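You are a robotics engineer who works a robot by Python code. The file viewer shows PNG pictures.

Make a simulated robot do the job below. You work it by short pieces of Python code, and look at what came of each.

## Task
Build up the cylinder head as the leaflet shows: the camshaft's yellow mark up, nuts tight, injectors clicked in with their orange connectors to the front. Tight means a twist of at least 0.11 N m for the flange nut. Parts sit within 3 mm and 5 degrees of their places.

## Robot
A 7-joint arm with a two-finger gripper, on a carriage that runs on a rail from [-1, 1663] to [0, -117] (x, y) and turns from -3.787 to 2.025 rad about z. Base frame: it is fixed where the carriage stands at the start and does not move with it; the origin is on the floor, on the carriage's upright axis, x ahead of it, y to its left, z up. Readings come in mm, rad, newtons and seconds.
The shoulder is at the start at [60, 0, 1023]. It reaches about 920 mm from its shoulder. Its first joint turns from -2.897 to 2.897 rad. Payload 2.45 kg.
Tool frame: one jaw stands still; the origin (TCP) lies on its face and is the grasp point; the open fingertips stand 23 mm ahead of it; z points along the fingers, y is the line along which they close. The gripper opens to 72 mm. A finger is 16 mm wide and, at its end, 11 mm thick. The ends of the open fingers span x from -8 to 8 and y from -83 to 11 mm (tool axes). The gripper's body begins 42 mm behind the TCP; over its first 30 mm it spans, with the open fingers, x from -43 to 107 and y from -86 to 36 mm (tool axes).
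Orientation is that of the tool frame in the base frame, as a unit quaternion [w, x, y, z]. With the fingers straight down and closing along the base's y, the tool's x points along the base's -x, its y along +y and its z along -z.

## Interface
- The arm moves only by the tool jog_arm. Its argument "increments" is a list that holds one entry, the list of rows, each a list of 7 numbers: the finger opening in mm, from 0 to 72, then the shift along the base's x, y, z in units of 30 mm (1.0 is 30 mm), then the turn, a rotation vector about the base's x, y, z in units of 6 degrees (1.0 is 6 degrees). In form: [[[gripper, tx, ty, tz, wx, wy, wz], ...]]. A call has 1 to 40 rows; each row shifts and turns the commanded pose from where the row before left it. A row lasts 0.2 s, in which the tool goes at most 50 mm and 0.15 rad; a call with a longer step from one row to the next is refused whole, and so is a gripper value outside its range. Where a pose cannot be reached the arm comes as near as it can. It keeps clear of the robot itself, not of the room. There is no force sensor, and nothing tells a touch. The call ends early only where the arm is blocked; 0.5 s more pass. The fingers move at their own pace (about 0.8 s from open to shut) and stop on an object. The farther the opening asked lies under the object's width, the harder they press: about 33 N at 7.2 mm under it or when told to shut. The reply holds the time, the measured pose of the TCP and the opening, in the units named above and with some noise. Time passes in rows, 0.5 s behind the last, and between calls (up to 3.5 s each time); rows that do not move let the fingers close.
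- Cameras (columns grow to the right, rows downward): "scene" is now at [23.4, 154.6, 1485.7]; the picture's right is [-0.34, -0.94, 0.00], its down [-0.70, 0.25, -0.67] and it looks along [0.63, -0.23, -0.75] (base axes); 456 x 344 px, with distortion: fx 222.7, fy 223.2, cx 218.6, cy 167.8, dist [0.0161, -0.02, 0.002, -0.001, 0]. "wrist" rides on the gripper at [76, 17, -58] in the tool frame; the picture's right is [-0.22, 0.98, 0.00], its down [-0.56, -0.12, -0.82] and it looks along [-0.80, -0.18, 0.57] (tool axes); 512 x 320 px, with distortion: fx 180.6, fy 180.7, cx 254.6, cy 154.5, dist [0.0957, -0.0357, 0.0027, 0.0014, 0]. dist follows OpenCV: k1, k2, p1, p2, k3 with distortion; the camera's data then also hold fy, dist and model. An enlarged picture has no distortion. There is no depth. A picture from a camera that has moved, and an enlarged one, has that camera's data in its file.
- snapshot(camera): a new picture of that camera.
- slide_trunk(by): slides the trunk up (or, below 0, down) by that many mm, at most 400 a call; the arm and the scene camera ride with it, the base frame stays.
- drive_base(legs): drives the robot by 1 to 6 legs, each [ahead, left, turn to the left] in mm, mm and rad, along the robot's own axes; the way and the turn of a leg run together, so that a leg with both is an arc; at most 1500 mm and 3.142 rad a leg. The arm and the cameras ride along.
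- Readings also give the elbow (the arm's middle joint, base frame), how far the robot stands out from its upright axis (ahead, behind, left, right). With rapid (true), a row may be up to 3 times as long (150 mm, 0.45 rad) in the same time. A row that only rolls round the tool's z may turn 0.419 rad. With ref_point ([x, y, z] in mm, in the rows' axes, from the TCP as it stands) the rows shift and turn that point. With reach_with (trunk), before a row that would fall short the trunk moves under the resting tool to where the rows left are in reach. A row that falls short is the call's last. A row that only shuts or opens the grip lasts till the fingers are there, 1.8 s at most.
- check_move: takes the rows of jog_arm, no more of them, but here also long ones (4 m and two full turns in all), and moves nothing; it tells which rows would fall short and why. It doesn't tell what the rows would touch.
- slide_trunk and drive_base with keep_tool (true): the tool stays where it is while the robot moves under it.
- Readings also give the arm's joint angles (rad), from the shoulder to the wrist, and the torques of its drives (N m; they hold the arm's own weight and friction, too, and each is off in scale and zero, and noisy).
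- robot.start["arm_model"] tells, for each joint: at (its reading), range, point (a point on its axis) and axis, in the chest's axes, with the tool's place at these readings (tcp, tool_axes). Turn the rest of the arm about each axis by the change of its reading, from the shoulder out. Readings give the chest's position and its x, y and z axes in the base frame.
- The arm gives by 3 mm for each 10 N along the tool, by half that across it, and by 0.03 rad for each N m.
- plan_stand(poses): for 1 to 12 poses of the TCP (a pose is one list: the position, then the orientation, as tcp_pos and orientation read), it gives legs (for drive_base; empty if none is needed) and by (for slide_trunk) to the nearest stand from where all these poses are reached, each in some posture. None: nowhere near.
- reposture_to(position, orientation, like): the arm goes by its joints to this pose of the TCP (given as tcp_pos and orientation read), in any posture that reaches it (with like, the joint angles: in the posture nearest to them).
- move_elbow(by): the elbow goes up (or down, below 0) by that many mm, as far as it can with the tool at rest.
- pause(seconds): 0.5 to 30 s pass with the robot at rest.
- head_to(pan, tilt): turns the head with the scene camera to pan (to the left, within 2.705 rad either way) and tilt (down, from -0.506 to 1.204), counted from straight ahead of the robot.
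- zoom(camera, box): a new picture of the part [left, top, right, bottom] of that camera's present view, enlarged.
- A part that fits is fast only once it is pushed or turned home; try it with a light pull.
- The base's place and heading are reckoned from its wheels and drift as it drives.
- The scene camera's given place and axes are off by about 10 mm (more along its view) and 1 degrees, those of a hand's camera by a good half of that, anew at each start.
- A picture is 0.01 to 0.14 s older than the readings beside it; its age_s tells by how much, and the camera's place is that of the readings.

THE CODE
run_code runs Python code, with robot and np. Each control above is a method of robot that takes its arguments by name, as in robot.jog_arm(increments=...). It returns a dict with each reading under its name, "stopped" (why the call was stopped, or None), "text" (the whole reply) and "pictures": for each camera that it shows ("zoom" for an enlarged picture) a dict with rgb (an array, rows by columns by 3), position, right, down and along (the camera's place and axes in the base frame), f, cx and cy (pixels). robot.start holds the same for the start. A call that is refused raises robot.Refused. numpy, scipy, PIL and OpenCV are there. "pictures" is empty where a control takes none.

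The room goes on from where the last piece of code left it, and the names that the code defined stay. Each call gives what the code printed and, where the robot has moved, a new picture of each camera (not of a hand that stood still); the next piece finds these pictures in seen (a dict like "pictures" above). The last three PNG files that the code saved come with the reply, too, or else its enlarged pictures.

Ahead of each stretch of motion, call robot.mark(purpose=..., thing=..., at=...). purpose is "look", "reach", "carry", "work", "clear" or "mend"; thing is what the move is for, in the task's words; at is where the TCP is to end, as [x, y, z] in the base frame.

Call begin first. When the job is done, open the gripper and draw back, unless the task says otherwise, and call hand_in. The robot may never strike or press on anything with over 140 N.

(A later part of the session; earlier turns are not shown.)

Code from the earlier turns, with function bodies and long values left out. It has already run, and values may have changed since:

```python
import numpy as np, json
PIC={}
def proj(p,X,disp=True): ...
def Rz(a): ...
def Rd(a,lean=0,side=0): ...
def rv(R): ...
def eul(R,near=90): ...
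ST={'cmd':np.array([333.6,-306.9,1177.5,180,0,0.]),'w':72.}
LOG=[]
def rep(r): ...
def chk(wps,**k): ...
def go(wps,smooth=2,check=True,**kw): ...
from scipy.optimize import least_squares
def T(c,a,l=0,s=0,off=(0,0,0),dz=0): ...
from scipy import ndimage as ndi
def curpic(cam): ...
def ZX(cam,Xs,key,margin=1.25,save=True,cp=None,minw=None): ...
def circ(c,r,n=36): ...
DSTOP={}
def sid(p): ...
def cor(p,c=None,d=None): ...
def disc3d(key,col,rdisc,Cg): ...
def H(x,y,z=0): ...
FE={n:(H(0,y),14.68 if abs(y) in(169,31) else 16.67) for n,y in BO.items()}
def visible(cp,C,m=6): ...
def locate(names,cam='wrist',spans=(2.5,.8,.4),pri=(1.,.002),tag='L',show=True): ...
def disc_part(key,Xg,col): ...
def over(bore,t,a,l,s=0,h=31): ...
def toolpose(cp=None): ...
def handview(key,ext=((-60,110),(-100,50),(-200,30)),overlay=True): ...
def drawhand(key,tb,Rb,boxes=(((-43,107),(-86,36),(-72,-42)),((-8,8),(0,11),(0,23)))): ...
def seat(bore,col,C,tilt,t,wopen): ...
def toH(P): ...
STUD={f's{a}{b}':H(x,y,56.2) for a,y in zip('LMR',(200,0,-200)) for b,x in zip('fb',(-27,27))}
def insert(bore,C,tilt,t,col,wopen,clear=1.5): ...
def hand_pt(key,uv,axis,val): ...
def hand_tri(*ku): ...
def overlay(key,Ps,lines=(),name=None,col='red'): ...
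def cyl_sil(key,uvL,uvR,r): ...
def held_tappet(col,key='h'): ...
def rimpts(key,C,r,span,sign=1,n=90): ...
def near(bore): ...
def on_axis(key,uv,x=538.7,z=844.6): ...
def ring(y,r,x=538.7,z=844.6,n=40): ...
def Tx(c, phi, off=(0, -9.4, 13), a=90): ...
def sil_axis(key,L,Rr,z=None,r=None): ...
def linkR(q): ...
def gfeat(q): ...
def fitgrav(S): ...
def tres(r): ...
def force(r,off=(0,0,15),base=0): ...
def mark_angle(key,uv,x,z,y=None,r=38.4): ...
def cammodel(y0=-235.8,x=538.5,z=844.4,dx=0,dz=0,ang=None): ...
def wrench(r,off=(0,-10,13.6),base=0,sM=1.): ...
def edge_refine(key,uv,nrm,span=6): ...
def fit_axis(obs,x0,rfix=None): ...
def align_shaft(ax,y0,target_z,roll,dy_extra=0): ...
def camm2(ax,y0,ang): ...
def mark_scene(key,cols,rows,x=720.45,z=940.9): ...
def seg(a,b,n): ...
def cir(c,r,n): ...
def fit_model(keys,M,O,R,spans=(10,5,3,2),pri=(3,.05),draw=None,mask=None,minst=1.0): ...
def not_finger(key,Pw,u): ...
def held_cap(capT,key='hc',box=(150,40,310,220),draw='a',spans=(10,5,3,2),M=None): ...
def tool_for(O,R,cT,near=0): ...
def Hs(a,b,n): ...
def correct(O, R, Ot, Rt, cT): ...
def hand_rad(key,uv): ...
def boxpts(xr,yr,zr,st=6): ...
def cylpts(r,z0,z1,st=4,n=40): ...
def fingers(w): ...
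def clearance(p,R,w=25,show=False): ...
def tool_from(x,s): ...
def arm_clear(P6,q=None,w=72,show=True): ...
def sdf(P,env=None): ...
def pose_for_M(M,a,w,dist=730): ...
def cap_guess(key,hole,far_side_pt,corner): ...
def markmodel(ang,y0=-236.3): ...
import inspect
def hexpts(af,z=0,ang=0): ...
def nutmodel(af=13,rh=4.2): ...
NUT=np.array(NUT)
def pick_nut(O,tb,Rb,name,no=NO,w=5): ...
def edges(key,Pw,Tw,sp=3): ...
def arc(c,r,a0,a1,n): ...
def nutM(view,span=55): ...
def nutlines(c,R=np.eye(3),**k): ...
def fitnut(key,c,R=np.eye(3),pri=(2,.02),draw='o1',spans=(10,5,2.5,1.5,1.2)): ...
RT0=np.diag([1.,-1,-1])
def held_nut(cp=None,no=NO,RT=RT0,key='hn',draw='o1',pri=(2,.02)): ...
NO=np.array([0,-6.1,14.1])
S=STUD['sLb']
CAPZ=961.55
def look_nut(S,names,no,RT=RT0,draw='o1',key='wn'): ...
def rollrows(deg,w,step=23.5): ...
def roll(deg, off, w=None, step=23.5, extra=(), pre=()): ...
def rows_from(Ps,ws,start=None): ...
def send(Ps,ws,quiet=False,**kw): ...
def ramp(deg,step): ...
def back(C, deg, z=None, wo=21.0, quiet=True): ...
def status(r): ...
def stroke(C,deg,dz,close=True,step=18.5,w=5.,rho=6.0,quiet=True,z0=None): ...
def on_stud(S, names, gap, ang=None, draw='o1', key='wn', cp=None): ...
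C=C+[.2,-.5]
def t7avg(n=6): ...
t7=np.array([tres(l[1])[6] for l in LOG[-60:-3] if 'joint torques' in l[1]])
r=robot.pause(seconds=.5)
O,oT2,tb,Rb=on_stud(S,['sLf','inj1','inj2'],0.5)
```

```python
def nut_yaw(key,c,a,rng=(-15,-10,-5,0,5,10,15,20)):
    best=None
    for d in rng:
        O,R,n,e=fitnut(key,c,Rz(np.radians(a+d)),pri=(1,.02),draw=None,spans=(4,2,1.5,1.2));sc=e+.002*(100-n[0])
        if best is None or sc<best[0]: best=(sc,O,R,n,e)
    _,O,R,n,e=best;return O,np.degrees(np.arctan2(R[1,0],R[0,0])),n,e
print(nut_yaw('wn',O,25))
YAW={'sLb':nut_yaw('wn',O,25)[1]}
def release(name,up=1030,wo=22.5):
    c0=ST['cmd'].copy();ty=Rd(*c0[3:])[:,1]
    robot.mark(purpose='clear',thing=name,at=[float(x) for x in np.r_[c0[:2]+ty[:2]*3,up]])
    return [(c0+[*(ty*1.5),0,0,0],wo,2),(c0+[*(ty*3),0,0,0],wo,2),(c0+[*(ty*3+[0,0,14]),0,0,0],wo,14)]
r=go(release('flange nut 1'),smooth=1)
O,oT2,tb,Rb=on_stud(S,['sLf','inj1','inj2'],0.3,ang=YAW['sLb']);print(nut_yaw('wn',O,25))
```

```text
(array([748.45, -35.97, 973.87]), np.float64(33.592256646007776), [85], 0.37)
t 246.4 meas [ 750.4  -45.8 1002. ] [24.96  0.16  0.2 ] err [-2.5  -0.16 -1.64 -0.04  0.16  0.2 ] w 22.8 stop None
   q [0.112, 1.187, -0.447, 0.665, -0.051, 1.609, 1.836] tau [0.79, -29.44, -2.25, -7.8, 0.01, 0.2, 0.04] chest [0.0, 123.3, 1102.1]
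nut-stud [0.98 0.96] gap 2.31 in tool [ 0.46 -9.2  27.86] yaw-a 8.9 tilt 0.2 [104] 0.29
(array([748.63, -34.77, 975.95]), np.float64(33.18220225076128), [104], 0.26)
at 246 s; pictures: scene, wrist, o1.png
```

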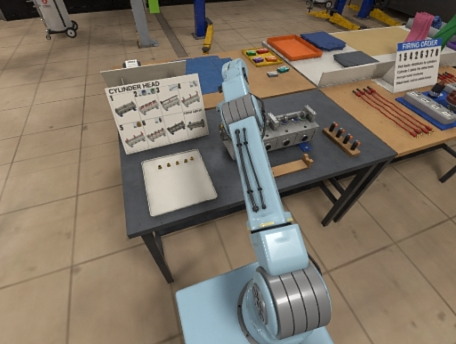

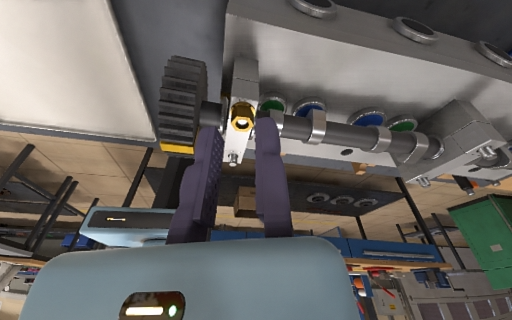

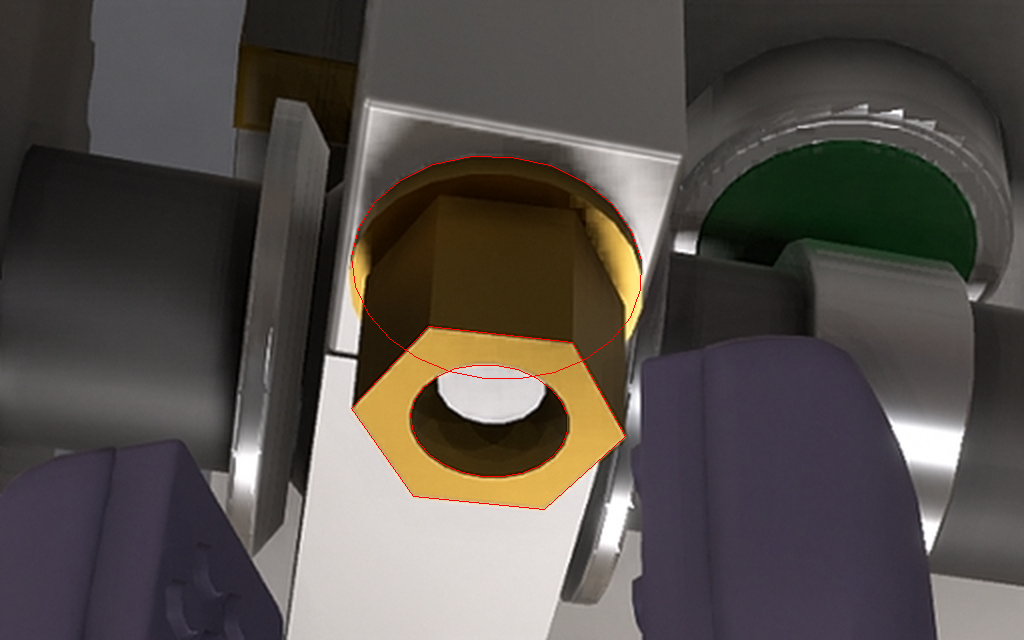

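```python
def cap_rect(y0,z=47.32,hx=38,hy=9): return np.array([H(x,y0+y,z) for x,y in [(-hx,-hy),(hx,-hy),(hx,hy),(-hx,hy),(-hx,-hy)]])
cp=curpic('wrist');print(DSTOP.get(sid(cp)))
ZX('wrist',np.r_[cap_rect(200),cap_rect(200,27)],'w43',cp=cp,save=False)
overlay('w43',[],[cap_rect(200),cap_rect(200,27),circ(STUD['sLf'],3.1),circ(S,3.1)]+nutlines(O,Rz(np.radians(33.2))),name='o1')
```

```text
[-0.88  0.47 -0.7   0.    0.   -0.  ]
at 246 s; pictures: o1.png
```

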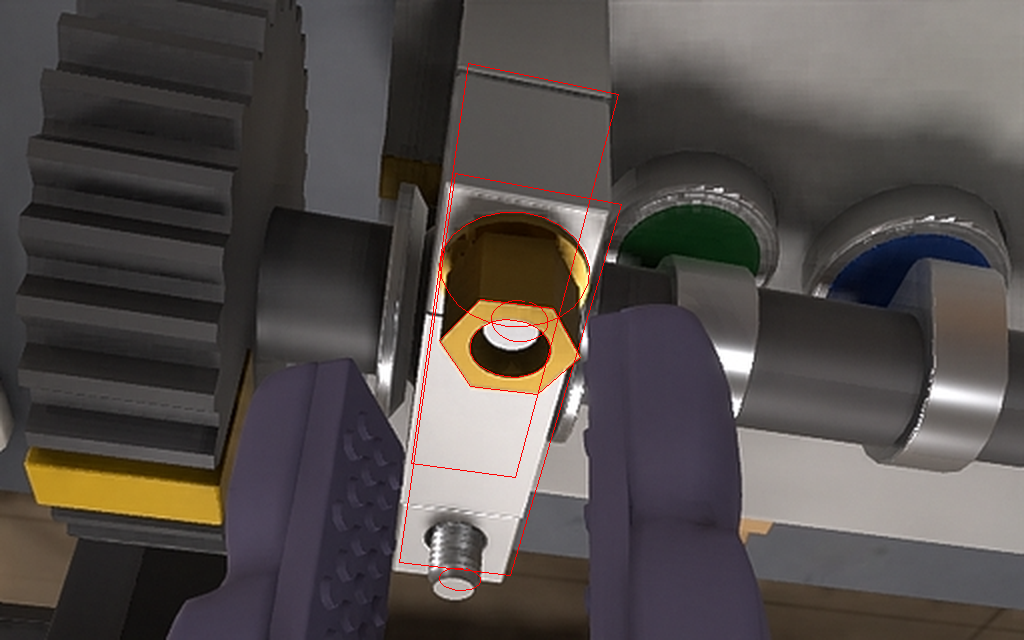

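```python
def look_pick(i,draw='o1',hexa=0):
    cp=curpic('wrist');c=NUT[i];ZX('wrist',np.r_[circ(c,16),circ(c-[0,0,12],16)],'wp',cp=cp,save=False)
    best=None
    for d in [(0,0,0),(1.2,0,0),(-1.2,0,0),(0,1.2,0),(0,-1.2,0)]:
        O,R,n,e=fitnut('wp',c+d,Rz(np.radians(hexa)),pri=(2,.015),draw=None,spans=(8,4,2,1.5,1.2));sc=e+.002*(100-n[0])
        if best is None or sc<best[0]: best=(sc,O,R,n,e)
    _,O,R,n,e=best
    if draw: overlay('wp',[],nutlines(O,R),name=draw)
    tb,Rb=toolpose(cp);print('nut',O,np.degrees(rv(R)),n,e,'in tool',(O-tb)@Rb);return O,tb,Rb
Pn=T(NUT[1],120,0,0,NO+[0,-3,0]);c0=ST['cmd'].copy()
robot.mark(purpose='reach',thing='flange nut 2',at=[float(x) for x in Pn[:3]])
wps=[(c0+[0,6,20,6,0,0],22.5,21),(np.r_[745,70,1025,55,0,0],22.5),(np.r_[Pn[0],Pn[1]-25,Pn[2]+85,106,0,0],22.5),(Pn+[0,0,24,0,0,0],22.5,25)]
r=go(wps)
O,tb,Rb=look_pick(1)
```

```text
t 250.0 meas [735.7 310.1 851.5] [120.25  -0.2   -0.11] err [-2.48  1.45 -1.8   0.25 -0.2  -0.11] w 22.8 stop None
   q [-0.297, 1.325, -0.082, 0.784, -0.246, 1.216, 0.937] tau [1.21, -30.79, -0.9, -7.34, -0.12, 0.16, 0.04] chest [-0.2, 123.3, 1102.3]
nut [730.24 303.79 816.21] [-0.09  0.1   0.06] [101] 0.12 in tool [-1.27 -7.84 34.68]
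at 250 s; pictures: scene, wrist, o1.png
```

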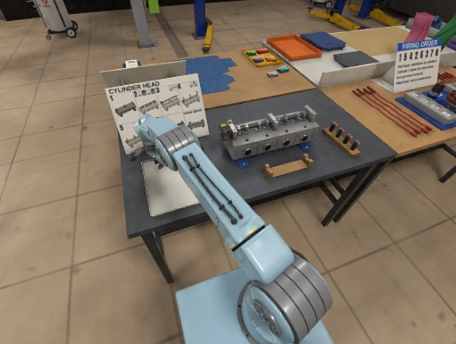

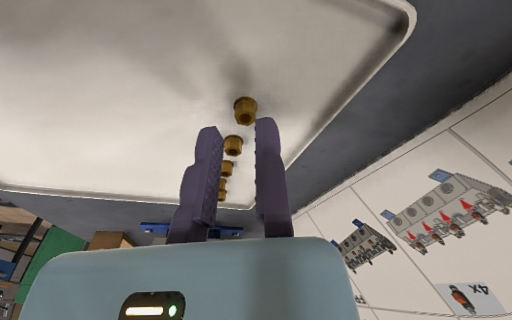

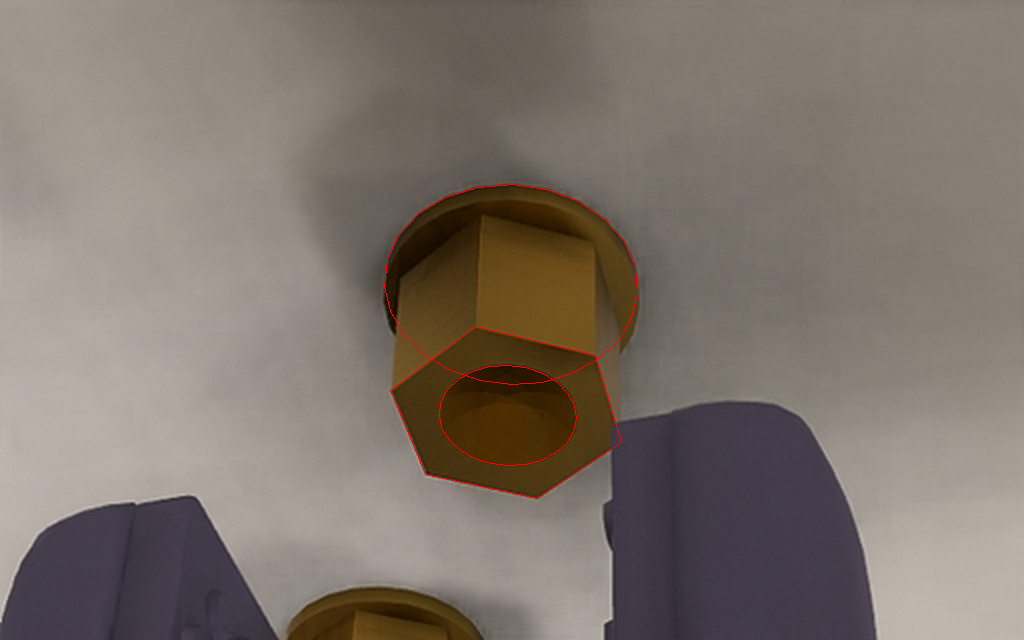

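```python
r=pick_nut(O,tb,Rb,'flange nut 2',no=np.array([0,-6.3,13.9]))
oT,RTn=held_nut(None,NO,draw='o2');assert 11.5<r['width']<13.3 and np.linalg.norm(oT-NO)<1.8
S=STUD['sLf'];c0=ST['cmd'].copy();Ps=T(S+[0,0,12+13],300,0,0,oT)
robot.mark(purpose='carry',thing='flange nut 2',at=[float(x) for x in Ps[:3]])
wps=[(c0+[0,0,22,0,0,0],None,14),(np.r_[722,220,960,188,0,0],None),(np.r_[700,75,1032,255,0,0],None),(Ps+[0,6,18,-6,0,0],None),(Ps,None,12)]
print(chk(wps))
r=go(wps)
def hover_look(name,names,oT,RT=RT0):
    S=STUD[name];cp=locate(names,spans=(3,1.2,.6,.4))
    oT,RTn=held_nut(cp,oT,RT,draw=None)
    tb,Rb=toolpose(cp);print('tool',tb,eul(Rb,ST['cmd'][3]),'tool-cmd',tb-ST['cmd'][:3],'nut-stud',tb+Rb@oT-S)
    ZX('wrist',np.r_[circ(S,22),circ(S+[0,0,25],14),circ(S-[0,0,9],14)],'wh',cp=cp,save=False)
    overlay('wh',[],nutlines(tb+Rb@oT,Rb@RTn)+[circ(S,3.1),circ(S-[0,0,8.9],4)],name='o1')
    return oT,RTn,tb,Rb
oT,RTn,tb,Rb=hover_look('sLf',['sLf','inj1','inj2'],oT)
```

```text
t 252.0 meas [735.8 306.6 831.3] [120.25  -0.     0.  ] err [-1.89 -0.23 -1.22  0.25 -0.    0.  ] w 12.4 stop None
   q [-0.293, 1.36, -0.079, 0.766, -0.236, 1.196, 0.944] tau [0.58, -30.11, -0.14, -7.48, -0.11, 0.22, 0.13] chest [-0.2, 123.3, 1102.3]
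nut world [731.03 304.71 816.61] in tool [ 0.05 -6.01 14.82] rot in tool [ 0.2  -0.08 -0.05] [82] 0.34
('every row is in reach', 29)
t 258.4 meas [ 685.7  -37.9 1009.2] [300.25  -0.01   0.26] err [-2.59  0.91 -1.05  0.25 -0.01  0.26] w 12.4 stop None
   q [0.511, 0.976, 0.539, 1.173, -0.859, 1.314, -2.424] tau [0.65, -27.69, 3.54, -6.9, -0.03, -0.04, 0.02] chest [-0.6, 121.4, 1103.1]
locate [-0.42  0.51  0.3 ] [-0.02  0.01  0.  ] {'sLf': 30}
nut world [690.7  -34.08 994.55] in tool [ 0.15 -6.   14.74] rot in tool [ 0.05 -0.17 -0.12] [89] 0.15
tool [ 685.38  -36.99 1009.27] [300.33   0.07   0.23] tool-cmd [-2.91  1.82 -0.98] nut-stud [-2.83  1.77 24.12]
at 258 s; pictures: scene, wrist, o2.png, o1.png
```

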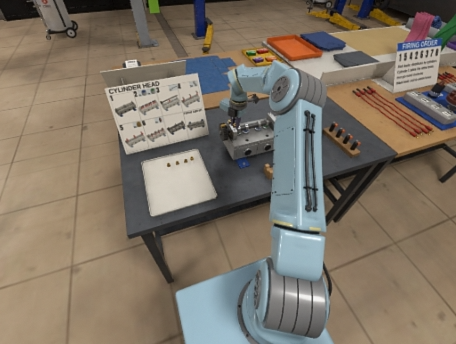

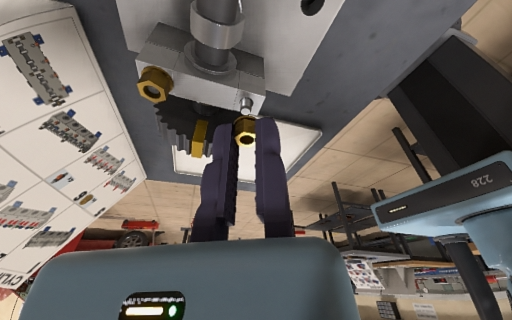

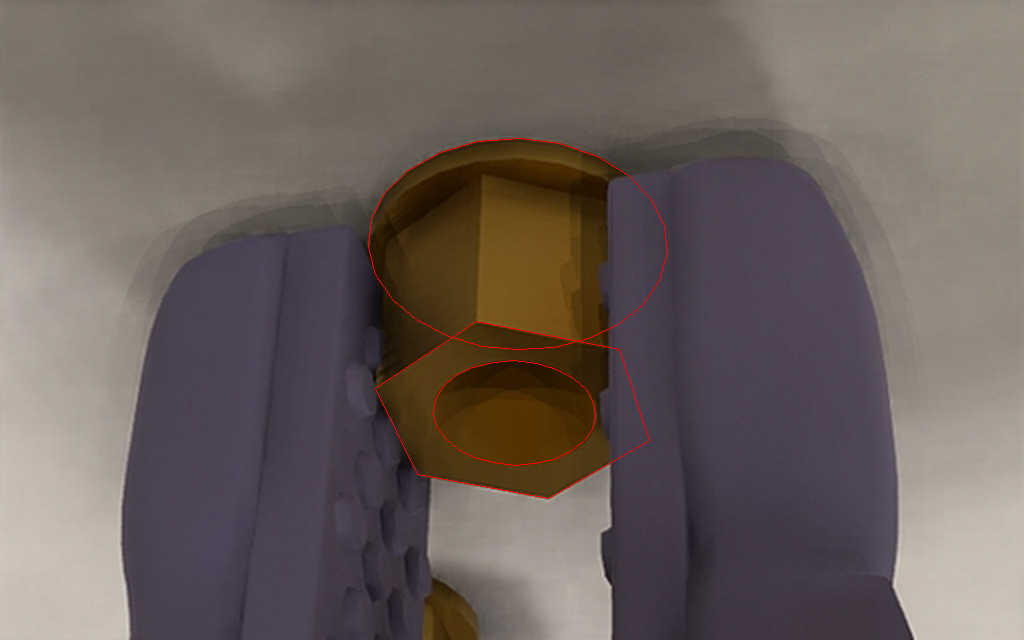

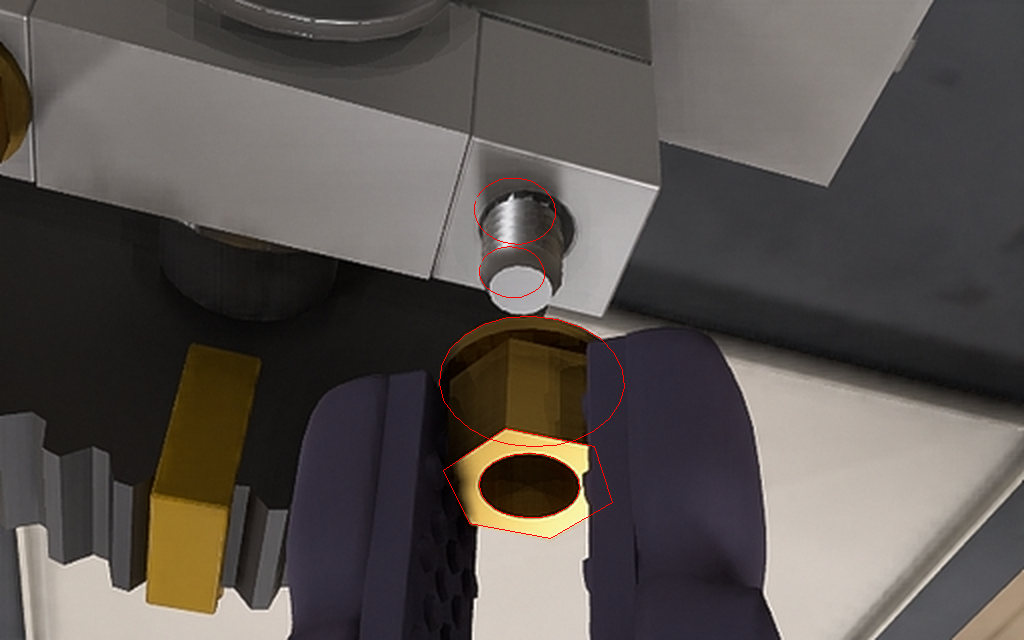

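```python
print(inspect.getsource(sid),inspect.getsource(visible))
def feat_models(names):
    F={}
    for n in names:
        if n.startswith('N'):   # tight nut on that stud
            s=STUD[n[1:]];c=np.r_[s[:2],CAPZ+11.95];R=Rz(np.radians(YAW[n[1:]]));P=hexpts(13)
            M=np.r_[np.concatenate([seg(P[i],P[i+1],6) for i in range(6)]),cir([0,0,0],4.3,24)];F[n]=np.c_[M[:,:3]@R.T+c,M[:,3:]@R.T]
        elif n in FE: F[n]=cir(FE[n][0],FE[n][1],48)
        else: F[n]=EXTRA[n]
    return F
EXTRA={}
def loc2(names,cam='wrist',rng=4.,show=True,draw=None,pri=(2.,.002),cp=None):
    cp=curpic(cam) if cp is None else cp;s=sid(cp);DSTOP[s]=np.zeros(6);F={};G={}
    Hh,Ww=cp['rgb'].shape[:2]
    for n,M in feat_models(names).items():
        u=proj(cor(cp),M[:,:3],False);z=(M[:,:3]-cp['position'])@np.array(cp['along'])
        ok=(z>10)&(u[:,0]>3)&(u[:,0]<Ww-3)&(u[:,1]>3)&(u[:,1]<Hh-3)&(z/np.linalg.norm(M[:,:3]-cp['position'],axis=1)>.42)
        if ok.mean()<.5: continue
        M=M[ok];c=M[:,:3].mean(0);ZX(cam,np.r_[M[:,:3],circ(c,11)],'L'+n,cp=cp,save=False);F[n]=M
        g=PIC['L'+n]['rgb'].astype(float);G[n]=[np.stack([ndi.gaussian_filter(g[...,k],2.,order=o) for k in range(3)],-1) for o in [(0,1),(1,0)]]
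    gs=np.arange(-rng,rng+.01,.4);Dd=np.array(np.meshgrid(gs,gs,np.arange(-rng,rng+.01,.8))).reshape(3,-1).T;sc=np.zeros(len(Dd))
    for n,M in F.items():
        p=cor('L'+n);Rc=np.array([p['right'],p['down'],p['along']]).T;Pc=(M[:,:3]-p['position'])@Rc
        u=proj(p,M[:,:3],False);tg=proj(p,M[:,:3]+M[:,3:]*.1,False)-u;tg/=np.linalg.norm(tg,axis=1)[:,None];nr=np.c_[-tg[:,1],tg[:,0]]
        Q=Pc[None]-Dd[:,None];U=np.round(Q[...,:2]/Q[...,2:]*p['f']+[p['cx'],p['cy']]).astype(int);h,w=p['rgb'].shape[:2]
        ins=(U[...,0]>=0)&(U[...,0]<w)&(U[...,1]>=0)&(U[...,1]<h);U=np.clip(U,0,[w-1,h-1])
        gx,gy=G[n][0][U[...,1],U[...,0]],G[n][1][U[...,1],U[...,0]]
        v=np.linalg.norm(gx*nr[None,:,0:1]+gy*nr[None,:,1:2],axis=2)*ins;sc+=np.sqrt(np.minimum(v,12)).mean(1)
    sc-=.5*(Dd**2).sum(1)/40
    d=np.r_[Dd[sc.argmax()],0,0,0];DSTOP[s]=d
    for sp in [4,2,1.5,1.2]:
        E={n:edges('L'+n,M[:,:3],M[:,3:],sp) for n,M in F.items()}
        for n in F: E[n]=(E[n][0],E[n][1],E[n][2]&not_finger('L'+n,None,E[n][0]))
        def res(d): return {n:((proj(cor('L'+n,None,d),F[n][:,:3],False)-E[n][0])*E[n][1]).sum(1)[E[n][2]] for n in F}
        def f(d):
            e=np.concatenate(list(res(d).values()))/max(.5,sp/4);return np.r_[np.sign(e)*np.sqrt(np.log1p(e**2))*.5,d[:3]/pri[0],d[3:]/pri[1]]
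        d=least_squares(f,d,x_scale=[1,1,1,.003,.003,.003]).x;DSTOP[s]=d
    if show: print('loc2',cor(cp)['position']-cor(cp,None,np.zeros(6))['position'],np.degrees(d[3:]),{n:(int((abs(e)<.7).sum()),len(F[n])) for n,e in res(d).items()})
    return cp
def hover_look(name,names,oT,RT=RT0):
    S=STUD[name];cp=loc2(names)
    oT,RTn=held_nut(cp,oT,RT,draw=None)
    tb,Rb=toolpose(cp);print('tool',tb,eul(Rb,ST['cmd'][3]),'tool-cmd',tb-ST['cmd'][:3],'nut-stud',tb+Rb@oT-S)
    ZX('wrist',np.r_[circ(S,30),circ(S+[0,0,25],14),circ(S-[0,0,9],14)],'wh',cp=cp,save=False)
    y0=round((S[1]+235.8)/200)*200
    overlay('wh',[],nutlines(tb+Rb@oT,Rb@RTn)+[circ(S,3.1),circ(S-[0,0,8.9],4),cap_rect(y0)],name='o1')
    return oT,RTn,tb,Rb
oT,RTn,tb,Rb=hover_look('sLf',['sLf','NsLb','inj1','inj2'],oT)
```

```text
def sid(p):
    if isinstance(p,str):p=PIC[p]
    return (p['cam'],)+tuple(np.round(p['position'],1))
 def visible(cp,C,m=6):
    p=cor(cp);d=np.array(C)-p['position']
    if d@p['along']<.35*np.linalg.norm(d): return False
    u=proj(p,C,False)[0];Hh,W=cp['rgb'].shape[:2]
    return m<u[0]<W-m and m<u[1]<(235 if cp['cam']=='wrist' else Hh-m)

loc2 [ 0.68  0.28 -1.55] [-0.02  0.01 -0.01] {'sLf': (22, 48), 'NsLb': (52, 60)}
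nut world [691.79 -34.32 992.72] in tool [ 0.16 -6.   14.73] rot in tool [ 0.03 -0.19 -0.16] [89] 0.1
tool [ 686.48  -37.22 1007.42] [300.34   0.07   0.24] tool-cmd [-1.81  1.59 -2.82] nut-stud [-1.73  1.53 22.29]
at 258 s; pictures: o1.png
```

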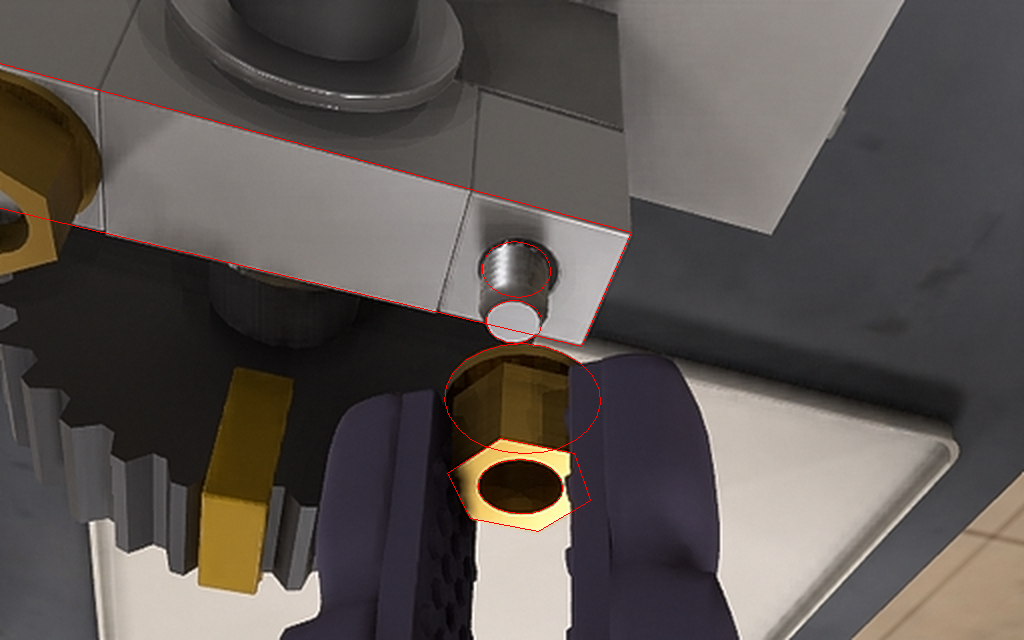

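```python
def set_on(name,oT,tb,Rb,thing,press=1.0):
    S=STUD[name];O=tb+Rb@oT;d=np.r_[S[:2]+[0,-.2]-O[:2],978.6-press-O[2]];P=ST['cmd']+[*d,0,0,0]
    robot.mark(purpose='carry',thing=thing,at=[float(x) for x in P[:3]])
    r=go([(P+[0,0,7.5,0,0,0],None,5),(P,None,2.6)],smooth=1);status(r);return r
def on_stud(S,names,gap,ang=None,draw='o1',key='wn',cp=None,show=True):
    cp=loc2(names,show=show) if cp is None else cp
    tb,Rb=toolpose(cp);a=eul(Rb,ST['cmd'][3])[0];ang=a if ang is None else ang
    c=np.r_[S[:2]+[0,-.2],CAPZ+gap+11.95]
    ZX('wrist',np.r_[circ(c,14),circ(c-[0,0,12],14)],key,cp=cp,save=False)
    best=None
    for dz in [0,-.8,.8]:
        for sp in [(6,3,1.5,1.2),(3,2,1.5,1.2)]:
            O,R,n,e=fitnut(key,c+[0,0,dz],Rz(np.radians(ang)),pri=(1,.015),draw=None,spans=sp)
            sc=e+.002*(100-n[0])
            if best is None or sc<best[0]: best=(sc,O,R,n,e)
    _,O,R,n,e=best
    if draw: overlay(key,[],nutlines(O,R),name=draw)
    oT=(O-tb)@Rb;yaw=np.degrees(np.arctan2(R[1,0],R[0,0]))
    print('  nut-stud',(O-S)[:2],'gap',round(O[2]-11.95-CAPZ,2),'in tool',oT,'yaw-a',round((yaw-a+30)%60-30,1),'tilt',round(np.degrees(np.arccos(min(1,R[2,2]))),1),n,e,'tool-cmd',tb-ST['cmd'][:3])
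    return O,oT,tb,Rb
r=set_on('sLf',oT,tb,Rb,'flange nut 2')
FN=['NsLb','inj1','inj2']
O,oT2,tb,Rb=on_stud(S,FN,5.1)
```

```text
t 259.6 meas [688.1 -40.3 994.7] [300.25  -0.01   0.26] err [-1.92  0.24 -0.43  0.25 -0.01  0.26] w 12.4 stop None
   q [0.51, 1.0, 0.534, 1.169, -0.86, 1.292, -2.416] tau [0.79, -26.73, 3.37, -7.13, -0.17, -0.21, 0.01] chest [-0.7, 121.4, 1103.1]
t 259.6 a 300.0 z 994.7 dz -0.43 w 12.4 F [-0.83  0.47  1.56] t7 -0.001 q7 -2.416
loc2 [ 0.5   0.06 -0.99] [0.05 0.03 0.09] {'NsLb': (44, 60), 'inj1': (34, 35)}
  nut-stud [ 0.06 -0.22] gap 5.2 in tool [ 0.18 -6.   14.8 ] yaw-a 0.2 tilt 0.1 [89] 0.23 tool-cmd [-1.73  1.61 -1.64]
at 260 s; pictures: scene, wrist, o1.png
```

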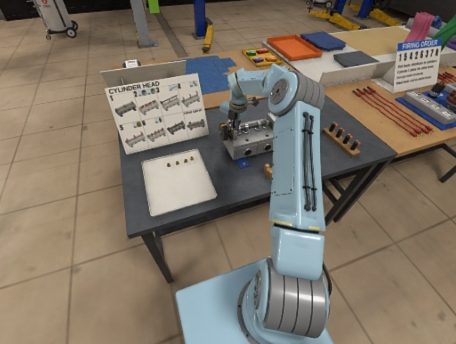

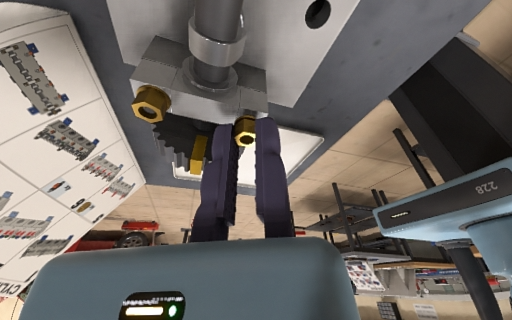

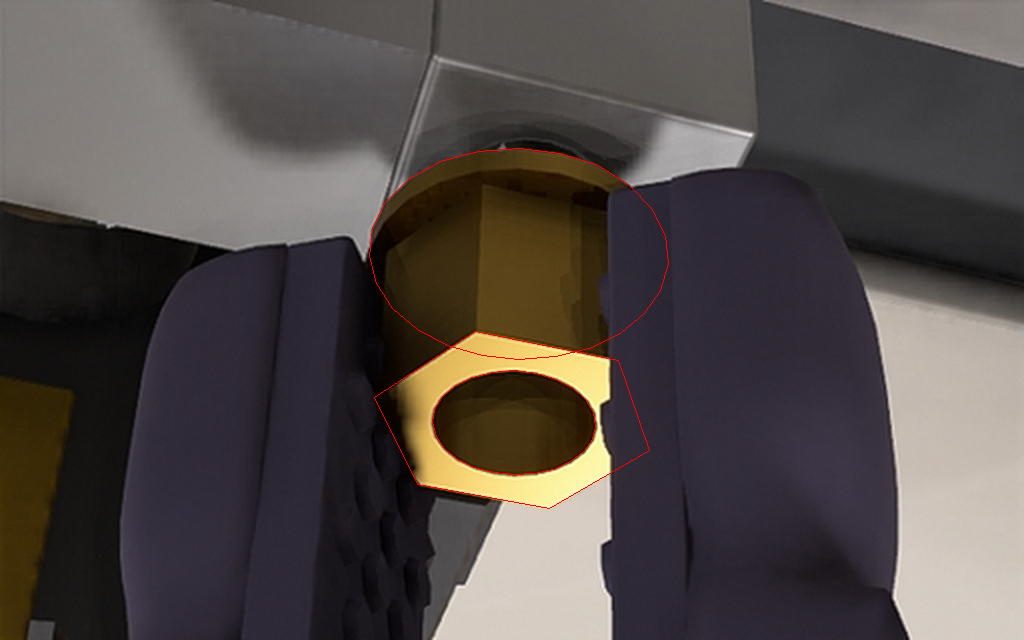

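```python
def regrip_corr(oT2,C,g=.75):
    R=Rd(*ST['cmd'][3:]);d=R@(oT2-[0,-7.2,14.1])
    return C+g*d[:2],ST['cmd'][2]+g*d[2]
def run_down(name,FN,oT,thing,n=4,gap0=5.1,C=None,first=True,z0=None):
    S=STUD[name];c0=ST['cmd'].copy()
    if C is None: C=(c0[:3]+Rd(*c0[3:])@[oT[0],-6,0])[:2]
    robot.mark(purpose='work',thing=thing,at=[float(x) for x in T([C[0],C[1],c0[2]-5],c0[3]-265,0,0,(0,-6,0))[:3]])
    gap=gap0
    for k in range(n):
        if k==0 and first: r=stroke(C,300,-.8,close=False)
        else: r=stroke(C,300,-1.04,z0=z0)
        status(r)
        if r['stopped'] or abs(tres(r)[6])>.2 or not 11.3<r['width']<12.9: print('unexpected');return C,None,gap
        r=back(C,300,z=ST['cmd'][2]+(.6 if k==0 and first else 0));gap-=1.04
        O,oT2,tb,Rb=on_stud(S,FN,gap,show=False)
        if r['stopped'] or np.linalg.norm(oT2-[0,-7.2,14.1])>2.8 or abs(O[2]-11.95-CAPZ-gap)>.6: print('check');return C,None,gap
        C,z0=regrip_corr(oT2,C)
    return C,z0,gap
C,z0,gap=run_down('sLf',FN,oT2,'flange nut 2')
```

```text
t 263.6 a 0.0 z 993.6 dz -0.73 w 12.4 F [-0.93  0.54  0.01] t7 0.108 q7 2.182
  nut-stud [ 0.02 -0.18] gap 4.15 in tool [ 0.24 -7.22 15.38] yaw-a -0.2 tilt 0.1 [94] 0.09 tool-cmd [-1.92  1.92 -1.89]
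t 271.7 a 0.0 z 993.2 dz 0.27 w 12.0 F [0.35 1.91 3.28] t7 0.019 q7 2.182
  nut-stud [ 0.04 -0.36] gap 3.3 in tool [-0.46 -7.24 13.91] yaw-a -0.4 tilt 0.1 [92] 0.07 tool-cmd [-1.63  1.16 -2.23]
t 279.8 a 0.0 z 990.8 dz -1.23 w 12.2 F [-1.05  0.43  0.06] t7 0.038 q7 2.185
  nut-stud [ 0.05 -0.17] gap 2.09 in tool [ 0.33 -7.01 13.38] yaw-a 1.4 tilt 0.0 [93] 0.06 tool-cmd [-1.67  1.89 -3.06]
t 287.8 a 0.0 z 989.6 dz -1.93 w 12.1 F [ 1.12  1.57 -0.54] t7 0.008 q7 2.19
  nut-stud [ 0.03 -0.13] gap 0.97 in tool [ 0.02 -6.62 14.19] yaw-a 0.1 tilt 0.1 [91] 0.07 tool-cmd [-1.18  2.06 -2.87]
at 291 s; pictures: scene, wrist, o1.png
```

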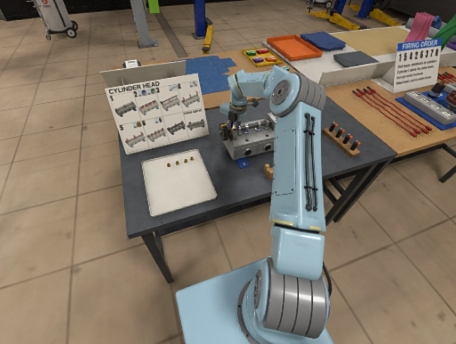

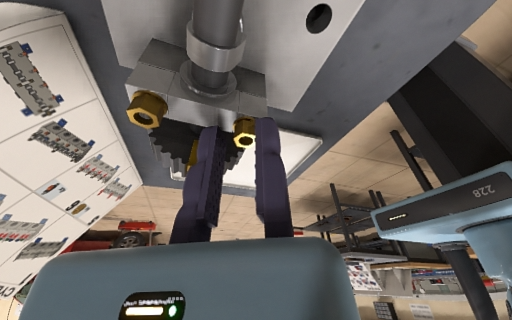

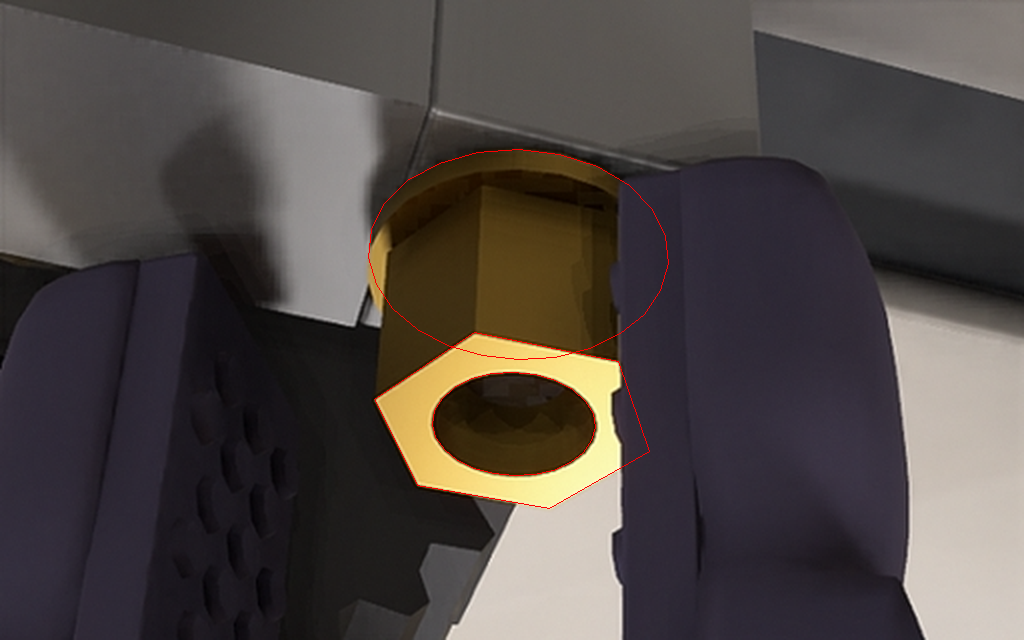

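```python
def lag_now(draw='o1',no=(0,-6.2,14.1),RT=RT0):
    cp=curpic('wrist');tb,Rb=toolpose(cp);c=tb+Rb@np.array(no);a=eul(Rb,ST['cmd'][3])[0]
    ZX('wrist',np.r_[circ(c,14),circ(c-[0,0,12],14)],'wl',cp=cp,save=False)
    O,yaw,n,e=nut_yaw('wl',c,a,(-4,0,4,8,12,16,22))
    if draw: overlay('wl',[],nutlines(O,Rz(np.radians(yaw))),name=draw)
    return round((yaw-a+20)%60-20,1),yaw,n,e
def finish(name,C,z0,deg=255):
    r=stroke(C,deg,-.85,z0=z0);status(r);L=lag_now();print('  lag',L)
    for k in range(6):
        if L[0]>4: break
        r=stroke(C,8,0,close=False);status(r);L=lag_now();print('  lag',L)
    YAW[name]=L[1];return r
r=finish('sLf',C,z0)
```

```text
t 295.8 a 45.0 z 988.6 dz -2.01 w 12.3 F [-0.23  1.87  1.35] t7 0.278 q7 1.522
  lag (np.float64(1.0), np.float64(46.670038041400986), [85], 0.36)
t 296.4 a 37.0 z 988.9 dz -1.71 w 12.7 F [-0.47  1.58  2.27] t7 0.148 q7 1.635
  lag (np.float64(4.7), np.float64(42.59191643965788), [84], 0.25)
at 296 s; pictures: scene, wrist, o1.png
```

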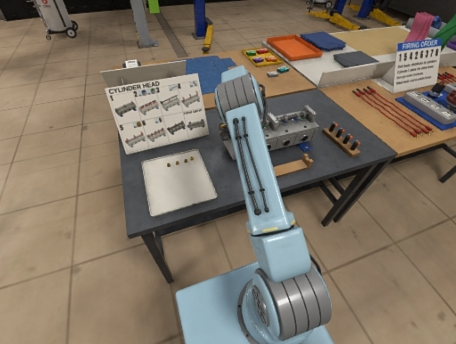

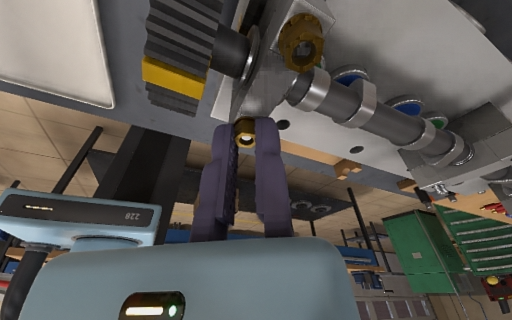

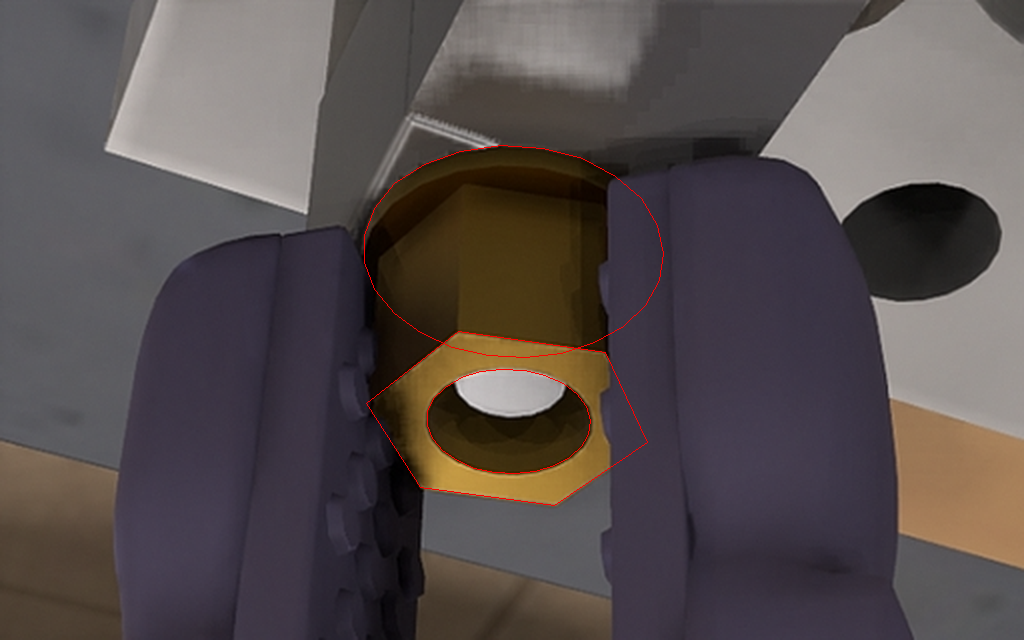

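```python
wps=release('flange nut 2')
r=go(wps+[(wps[-1][0]+[0,0,18,0,0,0],22.5,20)],smooth=1)
Pn=T(NUT[2]+[1.8,-1.5,2],120,0,0,NO+[0,-3,0]);c0=ST['cmd'].copy()
robot.mark(purpose='reach',thing='flange nut 3',at=[float(x) for x in Pn[:3]])
wps=[(np.r_[710,60,1025,62,0,0],22.5),(np.r_[Pn[0],Pn[1]-25,Pn[2]+85,107,0,0],22.5),(Pn+[0,0,24,0,0,0],22.5,25)]
r=go(wps)
O,tb,Rb=look_pick(2)
```

```text
t 297.7 meas [ 698.2  -45.2 1019. ] [37.2   0.22 -0.07] err [-2.1   0.03 -3.61  0.2   0.22 -0.07] w 22.5 stop None
   q [0.058, 0.981, -0.442, 1.08, 0.016, 1.365, 1.621] tau [1.68, -27.46, -3.16, -7.92, -0.07, 0.32, -0.02] chest [-0.0, 121.8, 1102.3]
t 300.9 meas [737.4 268.  852.6] [120.41  -0.21   0.14] err [-2.58  0.85 -2.7   0.41 -0.21  0.14] w 22.5 stop None
   q [-0.246, 1.29, -0.091, 0.857, -0.222, 1.171, 0.885] tau [0.77, -30.47, -0.38, -7.41, -0.1, 0.12, -0.02] chest [-0.4, 121.7, 1102.3]
nut [729.49 264.29 815.59] [-0.01  0.03  0.23] [104] 0.3 in tool [ 0.31 -8.41 36.31]
at 301 s; pictures: scene, wrist, o1.png
```

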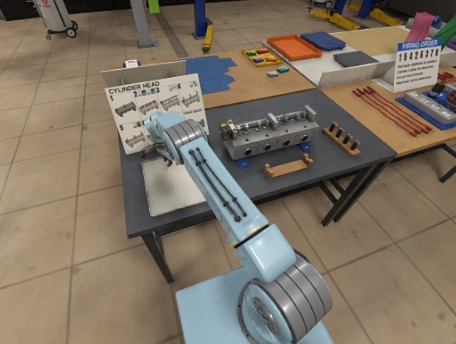

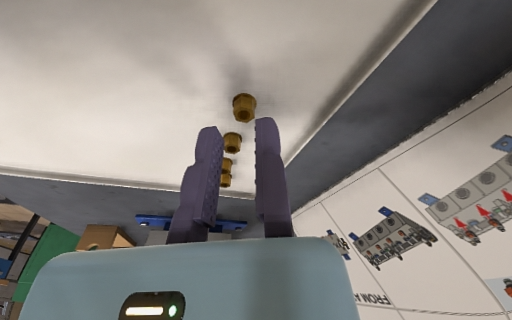

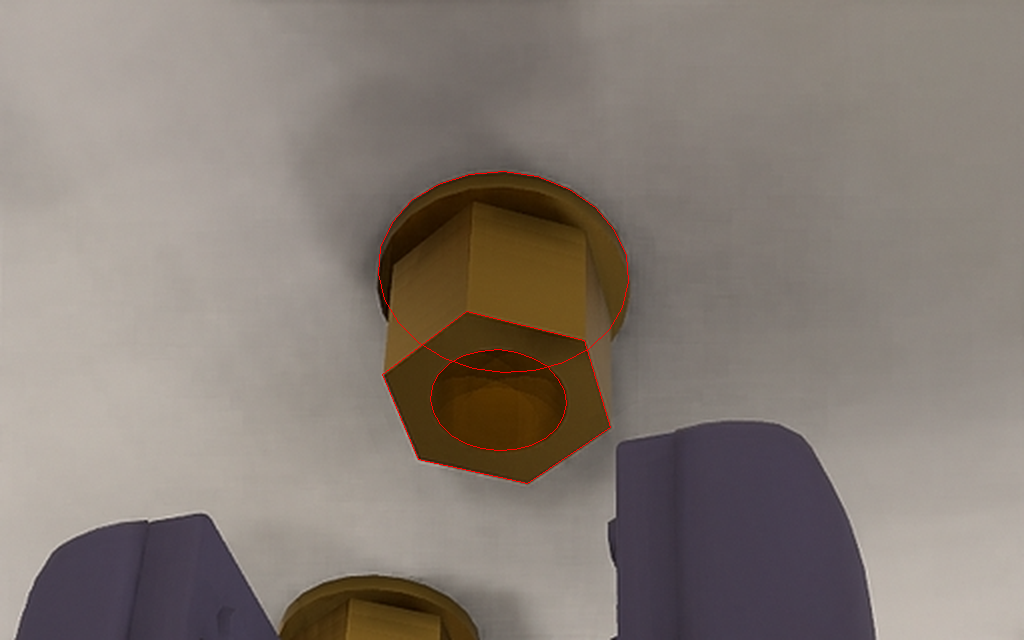

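```python
r=pick_nut(O,tb,Rb,'flange nut 3',no=np.array([0,-6.3,13.7]))
oT,RTn=held_nut(None,NO,draw=None);assert 11.5<r['width']<13.3 and np.linalg.norm(oT-NO)<1.8
S=STUD['sMb'];c0=ST['cmd'].copy();Ps=T(S+[0,0,12+13],300,0,0,oT)
robot.mark(purpose='carry',thing='flange nut 3',at=[float(x) for x in Ps[:3]])
r=go([(c0+[0,0,22,0,0,0],None,14),(np.r_[736,225,960,172,0,0],None),(np.r_[737,160,1035,210,0,0],None)])
def drive(dy):
    r=robot.drive_base(legs=[[0,float(dy),0]]);print(r['stopped'],r['text'][:300])
    tb,Rb=toolpose();ST['cmd']=np.r_[tb+[.8,-.5,.5],eul(Rb,ST['cmd'][3])];print(ST['cmd']);rep(r);return r
r=drive(-184)
```

```text
t 302.7 meas [737.1 266.  830.8] [120.41  -0.21   0.14] err [-1.08 -0.36 -1.9   0.41 -0.21  0.14] w 12.4 stop None
   q [-0.244, 1.33, -0.089, 0.841, -0.211, 1.145, 0.894] tau [1.12, -29.77, -0.54, -7.05, 0.0, 0.18, -0.03] chest [-0.3, 121.7, 1102.3]
nut world [732.26 264.85 816.12] in tool [-0.02 -5.99 13.68] rot in tool [0.28 0.51 0.25] [80] 0.32
t 306.2 meas [ 734.3  160.8 1032.4] [210.49  -0.11   0.03] err [-2.7   0.8  -2.6   0.49 -0.11  0.03] w 12.4 stop None
   q [0.028, 0.993, 0.204, 0.949, -0.593, 1.436, -0.794] tau [0.39, -28.36, 0.79, -8.15, -0.12, 0.02, -0.02] chest [-0.1, 121.8, 1102.3]
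None t: 308.0
tcp_pos: [734.9, -24.7, 1033.3]
orientation: [0.0, -0.261, 0.965, 0.0]
width: 12.4
joint angles: [0.028, 0.995, 0.202, 0.949, -0.593, 1.438, -0.792]
joint torques: [1.3, -28.5, 1.45, -8.21, -0.18, -0.03, -0.02]
elbow: [420.2, -64.7, 1289.4]
trunk travel left (down, up): [-585.0, 5.0]
robot 
[ 736.9   -26.32 1032.96  210.41    0.04    0.03]
t 308.0 meas [ 734.9  -24.7 1033.3] [210.27  -0.     0.  ] err [-2.    1.62  0.34 -0.14 -0.04 -0.03] w 12.4 stop None
   q [0.028, 0.995, 0.202, 0.949, -0.593, 1.438, -0.792] tau [1.3, -28.5, 1.45, -8.21, -0.18, -0.03, -0.02] chest [-0.2, -63.3, 1101.4]
at 308 s; pictures: scene, wrist, 938_zoom.png
```

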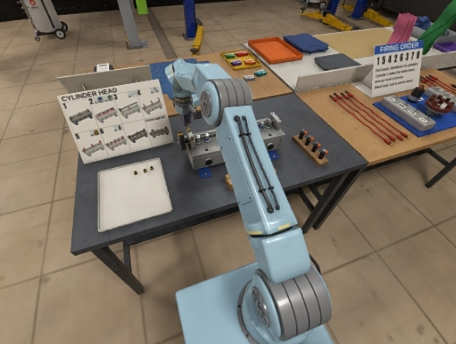

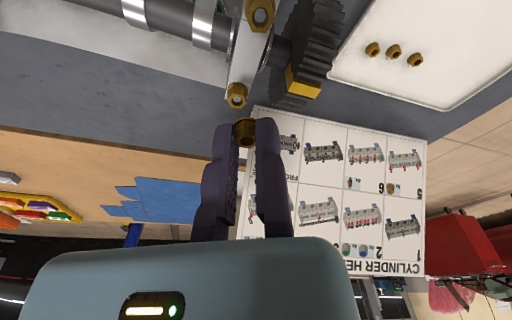

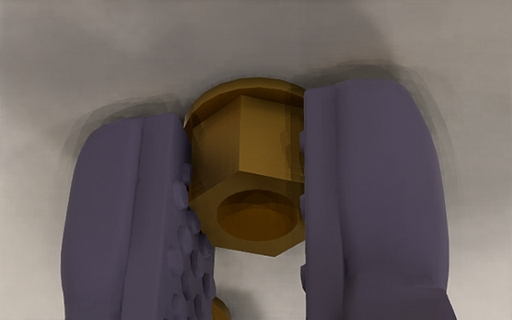

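```python
Ps=T(S+[0,0,12+13],295,0,0,oT)
wps=[(Ps+[0,14,16,-8,0,0],None),(Ps,None,12)]
r=go(wps)
oT,RTn,tb,Rb=hover_look('sMb',['sMb','sMf','inj2','inj3'],oT)
```

```text
t 311.7 meas [ 740.8 -236.  1008.9] [294.91  -0.29  -0.18] err [-1.65  2.3  -0.21 -0.09 -0.29 -0.18] w 12.4 stop None
   q [0.377, 1.14, 0.401, 0.745, -0.838, 1.564, -2.564] tau [1.25, -30.34, 2.28, -7.69, 0.04, -0.09, -0.02] chest [-0.3, -63.8, 1101.4]
loc2 [ 1.01 -0.32 -0.89] [-0.13  0.07  0.22] {'sMb': (20, 48), 'sMf': (21, 48), 'inj2': (19, 48), 'inj3': (30, 32)}
nut world [ 746.85 -232.54  993.69] in tool [-0.03 -5.96 13.62] rot in tool [0.23 0.3  0.  ] [88] 0.15
tool [ 741.55 -235.1  1007.34] [294.85  -0.3   -0.3 ] tool-cmd [-0.9   3.2  -1.78] nut-stud [-1.02  3.21 23.26]
at 312 s; pictures: scene, wrist, o1.png
```

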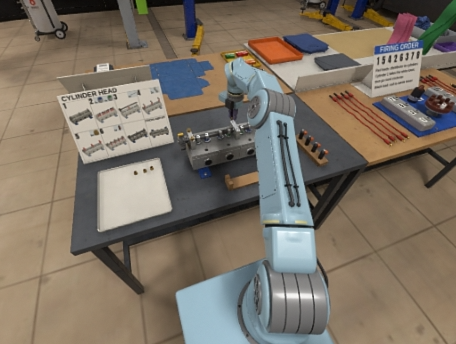

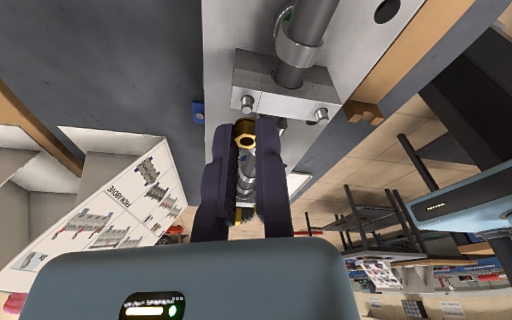

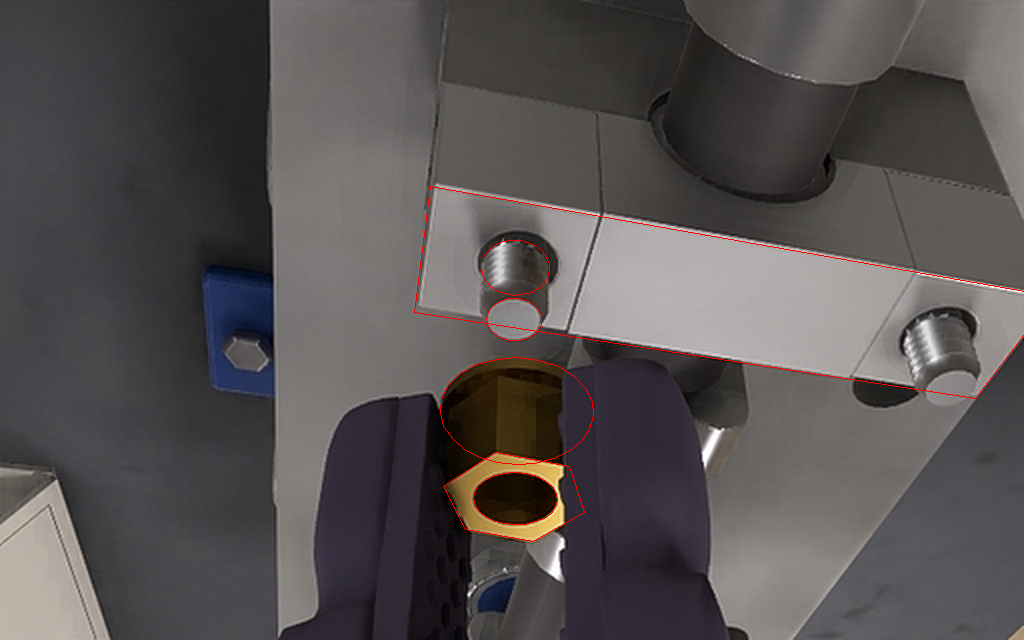

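```python
r=set_on('sMb',oT,tb,Rb,'flange nut 3')
FN=['sMf','inj2','inj3']
O,oT2,tb,Rb=on_stud(S,FN,5.1)
assert abs(O[2]-11.95-CAPZ-5.1)<.6 and np.linalg.norm((O-S)[:2])<.8
C,z0,gap=run_down('sMb',FN,oT2,'flange nut 3')
```

```text
t 313.0 meas [ 742.1 -240.4  994. ] [294.91  -0.29  -0.18] err [-1.37  1.32  0.98 -0.09 -0.29 -0.18] w 12.4 stop None
   q [0.38, 1.162, 0.401, 0.74, -0.833, 1.541, -2.559] tau [1.3, -28.54, 2.15, -6.58, -0.05, 0.16, 0.0] chest [-0.3, -63.8, 1101.5]
t 313.0 a 295.0 z 994.0 dz 0.98 w 12.4 F [ 1.47 -0.09  2.57] t7 -0.011 q7 -2.559
loc2 [ 0.97  0.36 -0.17] [-0.03 -0.07  0.19] {'sMf': (20, 48), 'inj2': (10, 48), 'inj3': (46, 48)}
  nut-stud [ 0.09 -0.53] gap 5.31 in tool [-0.   -5.95 13.64] yaw-a 0.2 tilt 0.0 [88] 0.3 tool-cmd [-0.84  2.92 -0.55]
t 317.0 a -5.0 z 992.8 dz 0.58 w 12.4 F [3.77 0.19 0.47] t7 0.049 q7 2.342
  nut-stud [ 0.   -0.23] gap 3.99 in tool [-0.33 -7.27 14.37] yaw-a 0.0 tilt 0.1 [92] 0.05 tool-cmd [-0.92  2.91 -0.94]
t 325.1 a -5.0 z 992.5 dz 0.92 w 11.9 F [1.33 0.54 3.67] t7 0.019 q7 2.34
  nut-stud [-0.36 -0.  ] gap 2.66 in tool [ 0.32 -7.25 13.83] yaw-a -0.3 tilt 0.1 [94] 0.12 tool-cmd [-1.44  3.45 -1.55]
t 333.2 a -5.0 z 990.7 dz -0.04 w 12.0 F [-0.33  2.26  2.86] t7 0.028 q7 2.337
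  nut-stud [-0.3  -0.25] gap 1.82 in tool [-0.71 -7.01 13.42] yaw-a -0.5 tilt 0.1 [90] 0.07 tool-cmd [-0.9   2.57 -1.98]
t 341.3 a -5.0 z 988.4 dz -1.81 w 12.3 F [1.07 1.32 2.82] t7 -0.011 q7 2.339
  nut-stud [-0.18 -0.37] gap 0.85 in tool [ 0.09 -6.45 13.06] yaw-a -0.2 tilt 0.2 [89] 0.11 tool-cmd [-0.23  2.96 -2.77]
at 345 s; pictures: scene, wrist, o1.png
```

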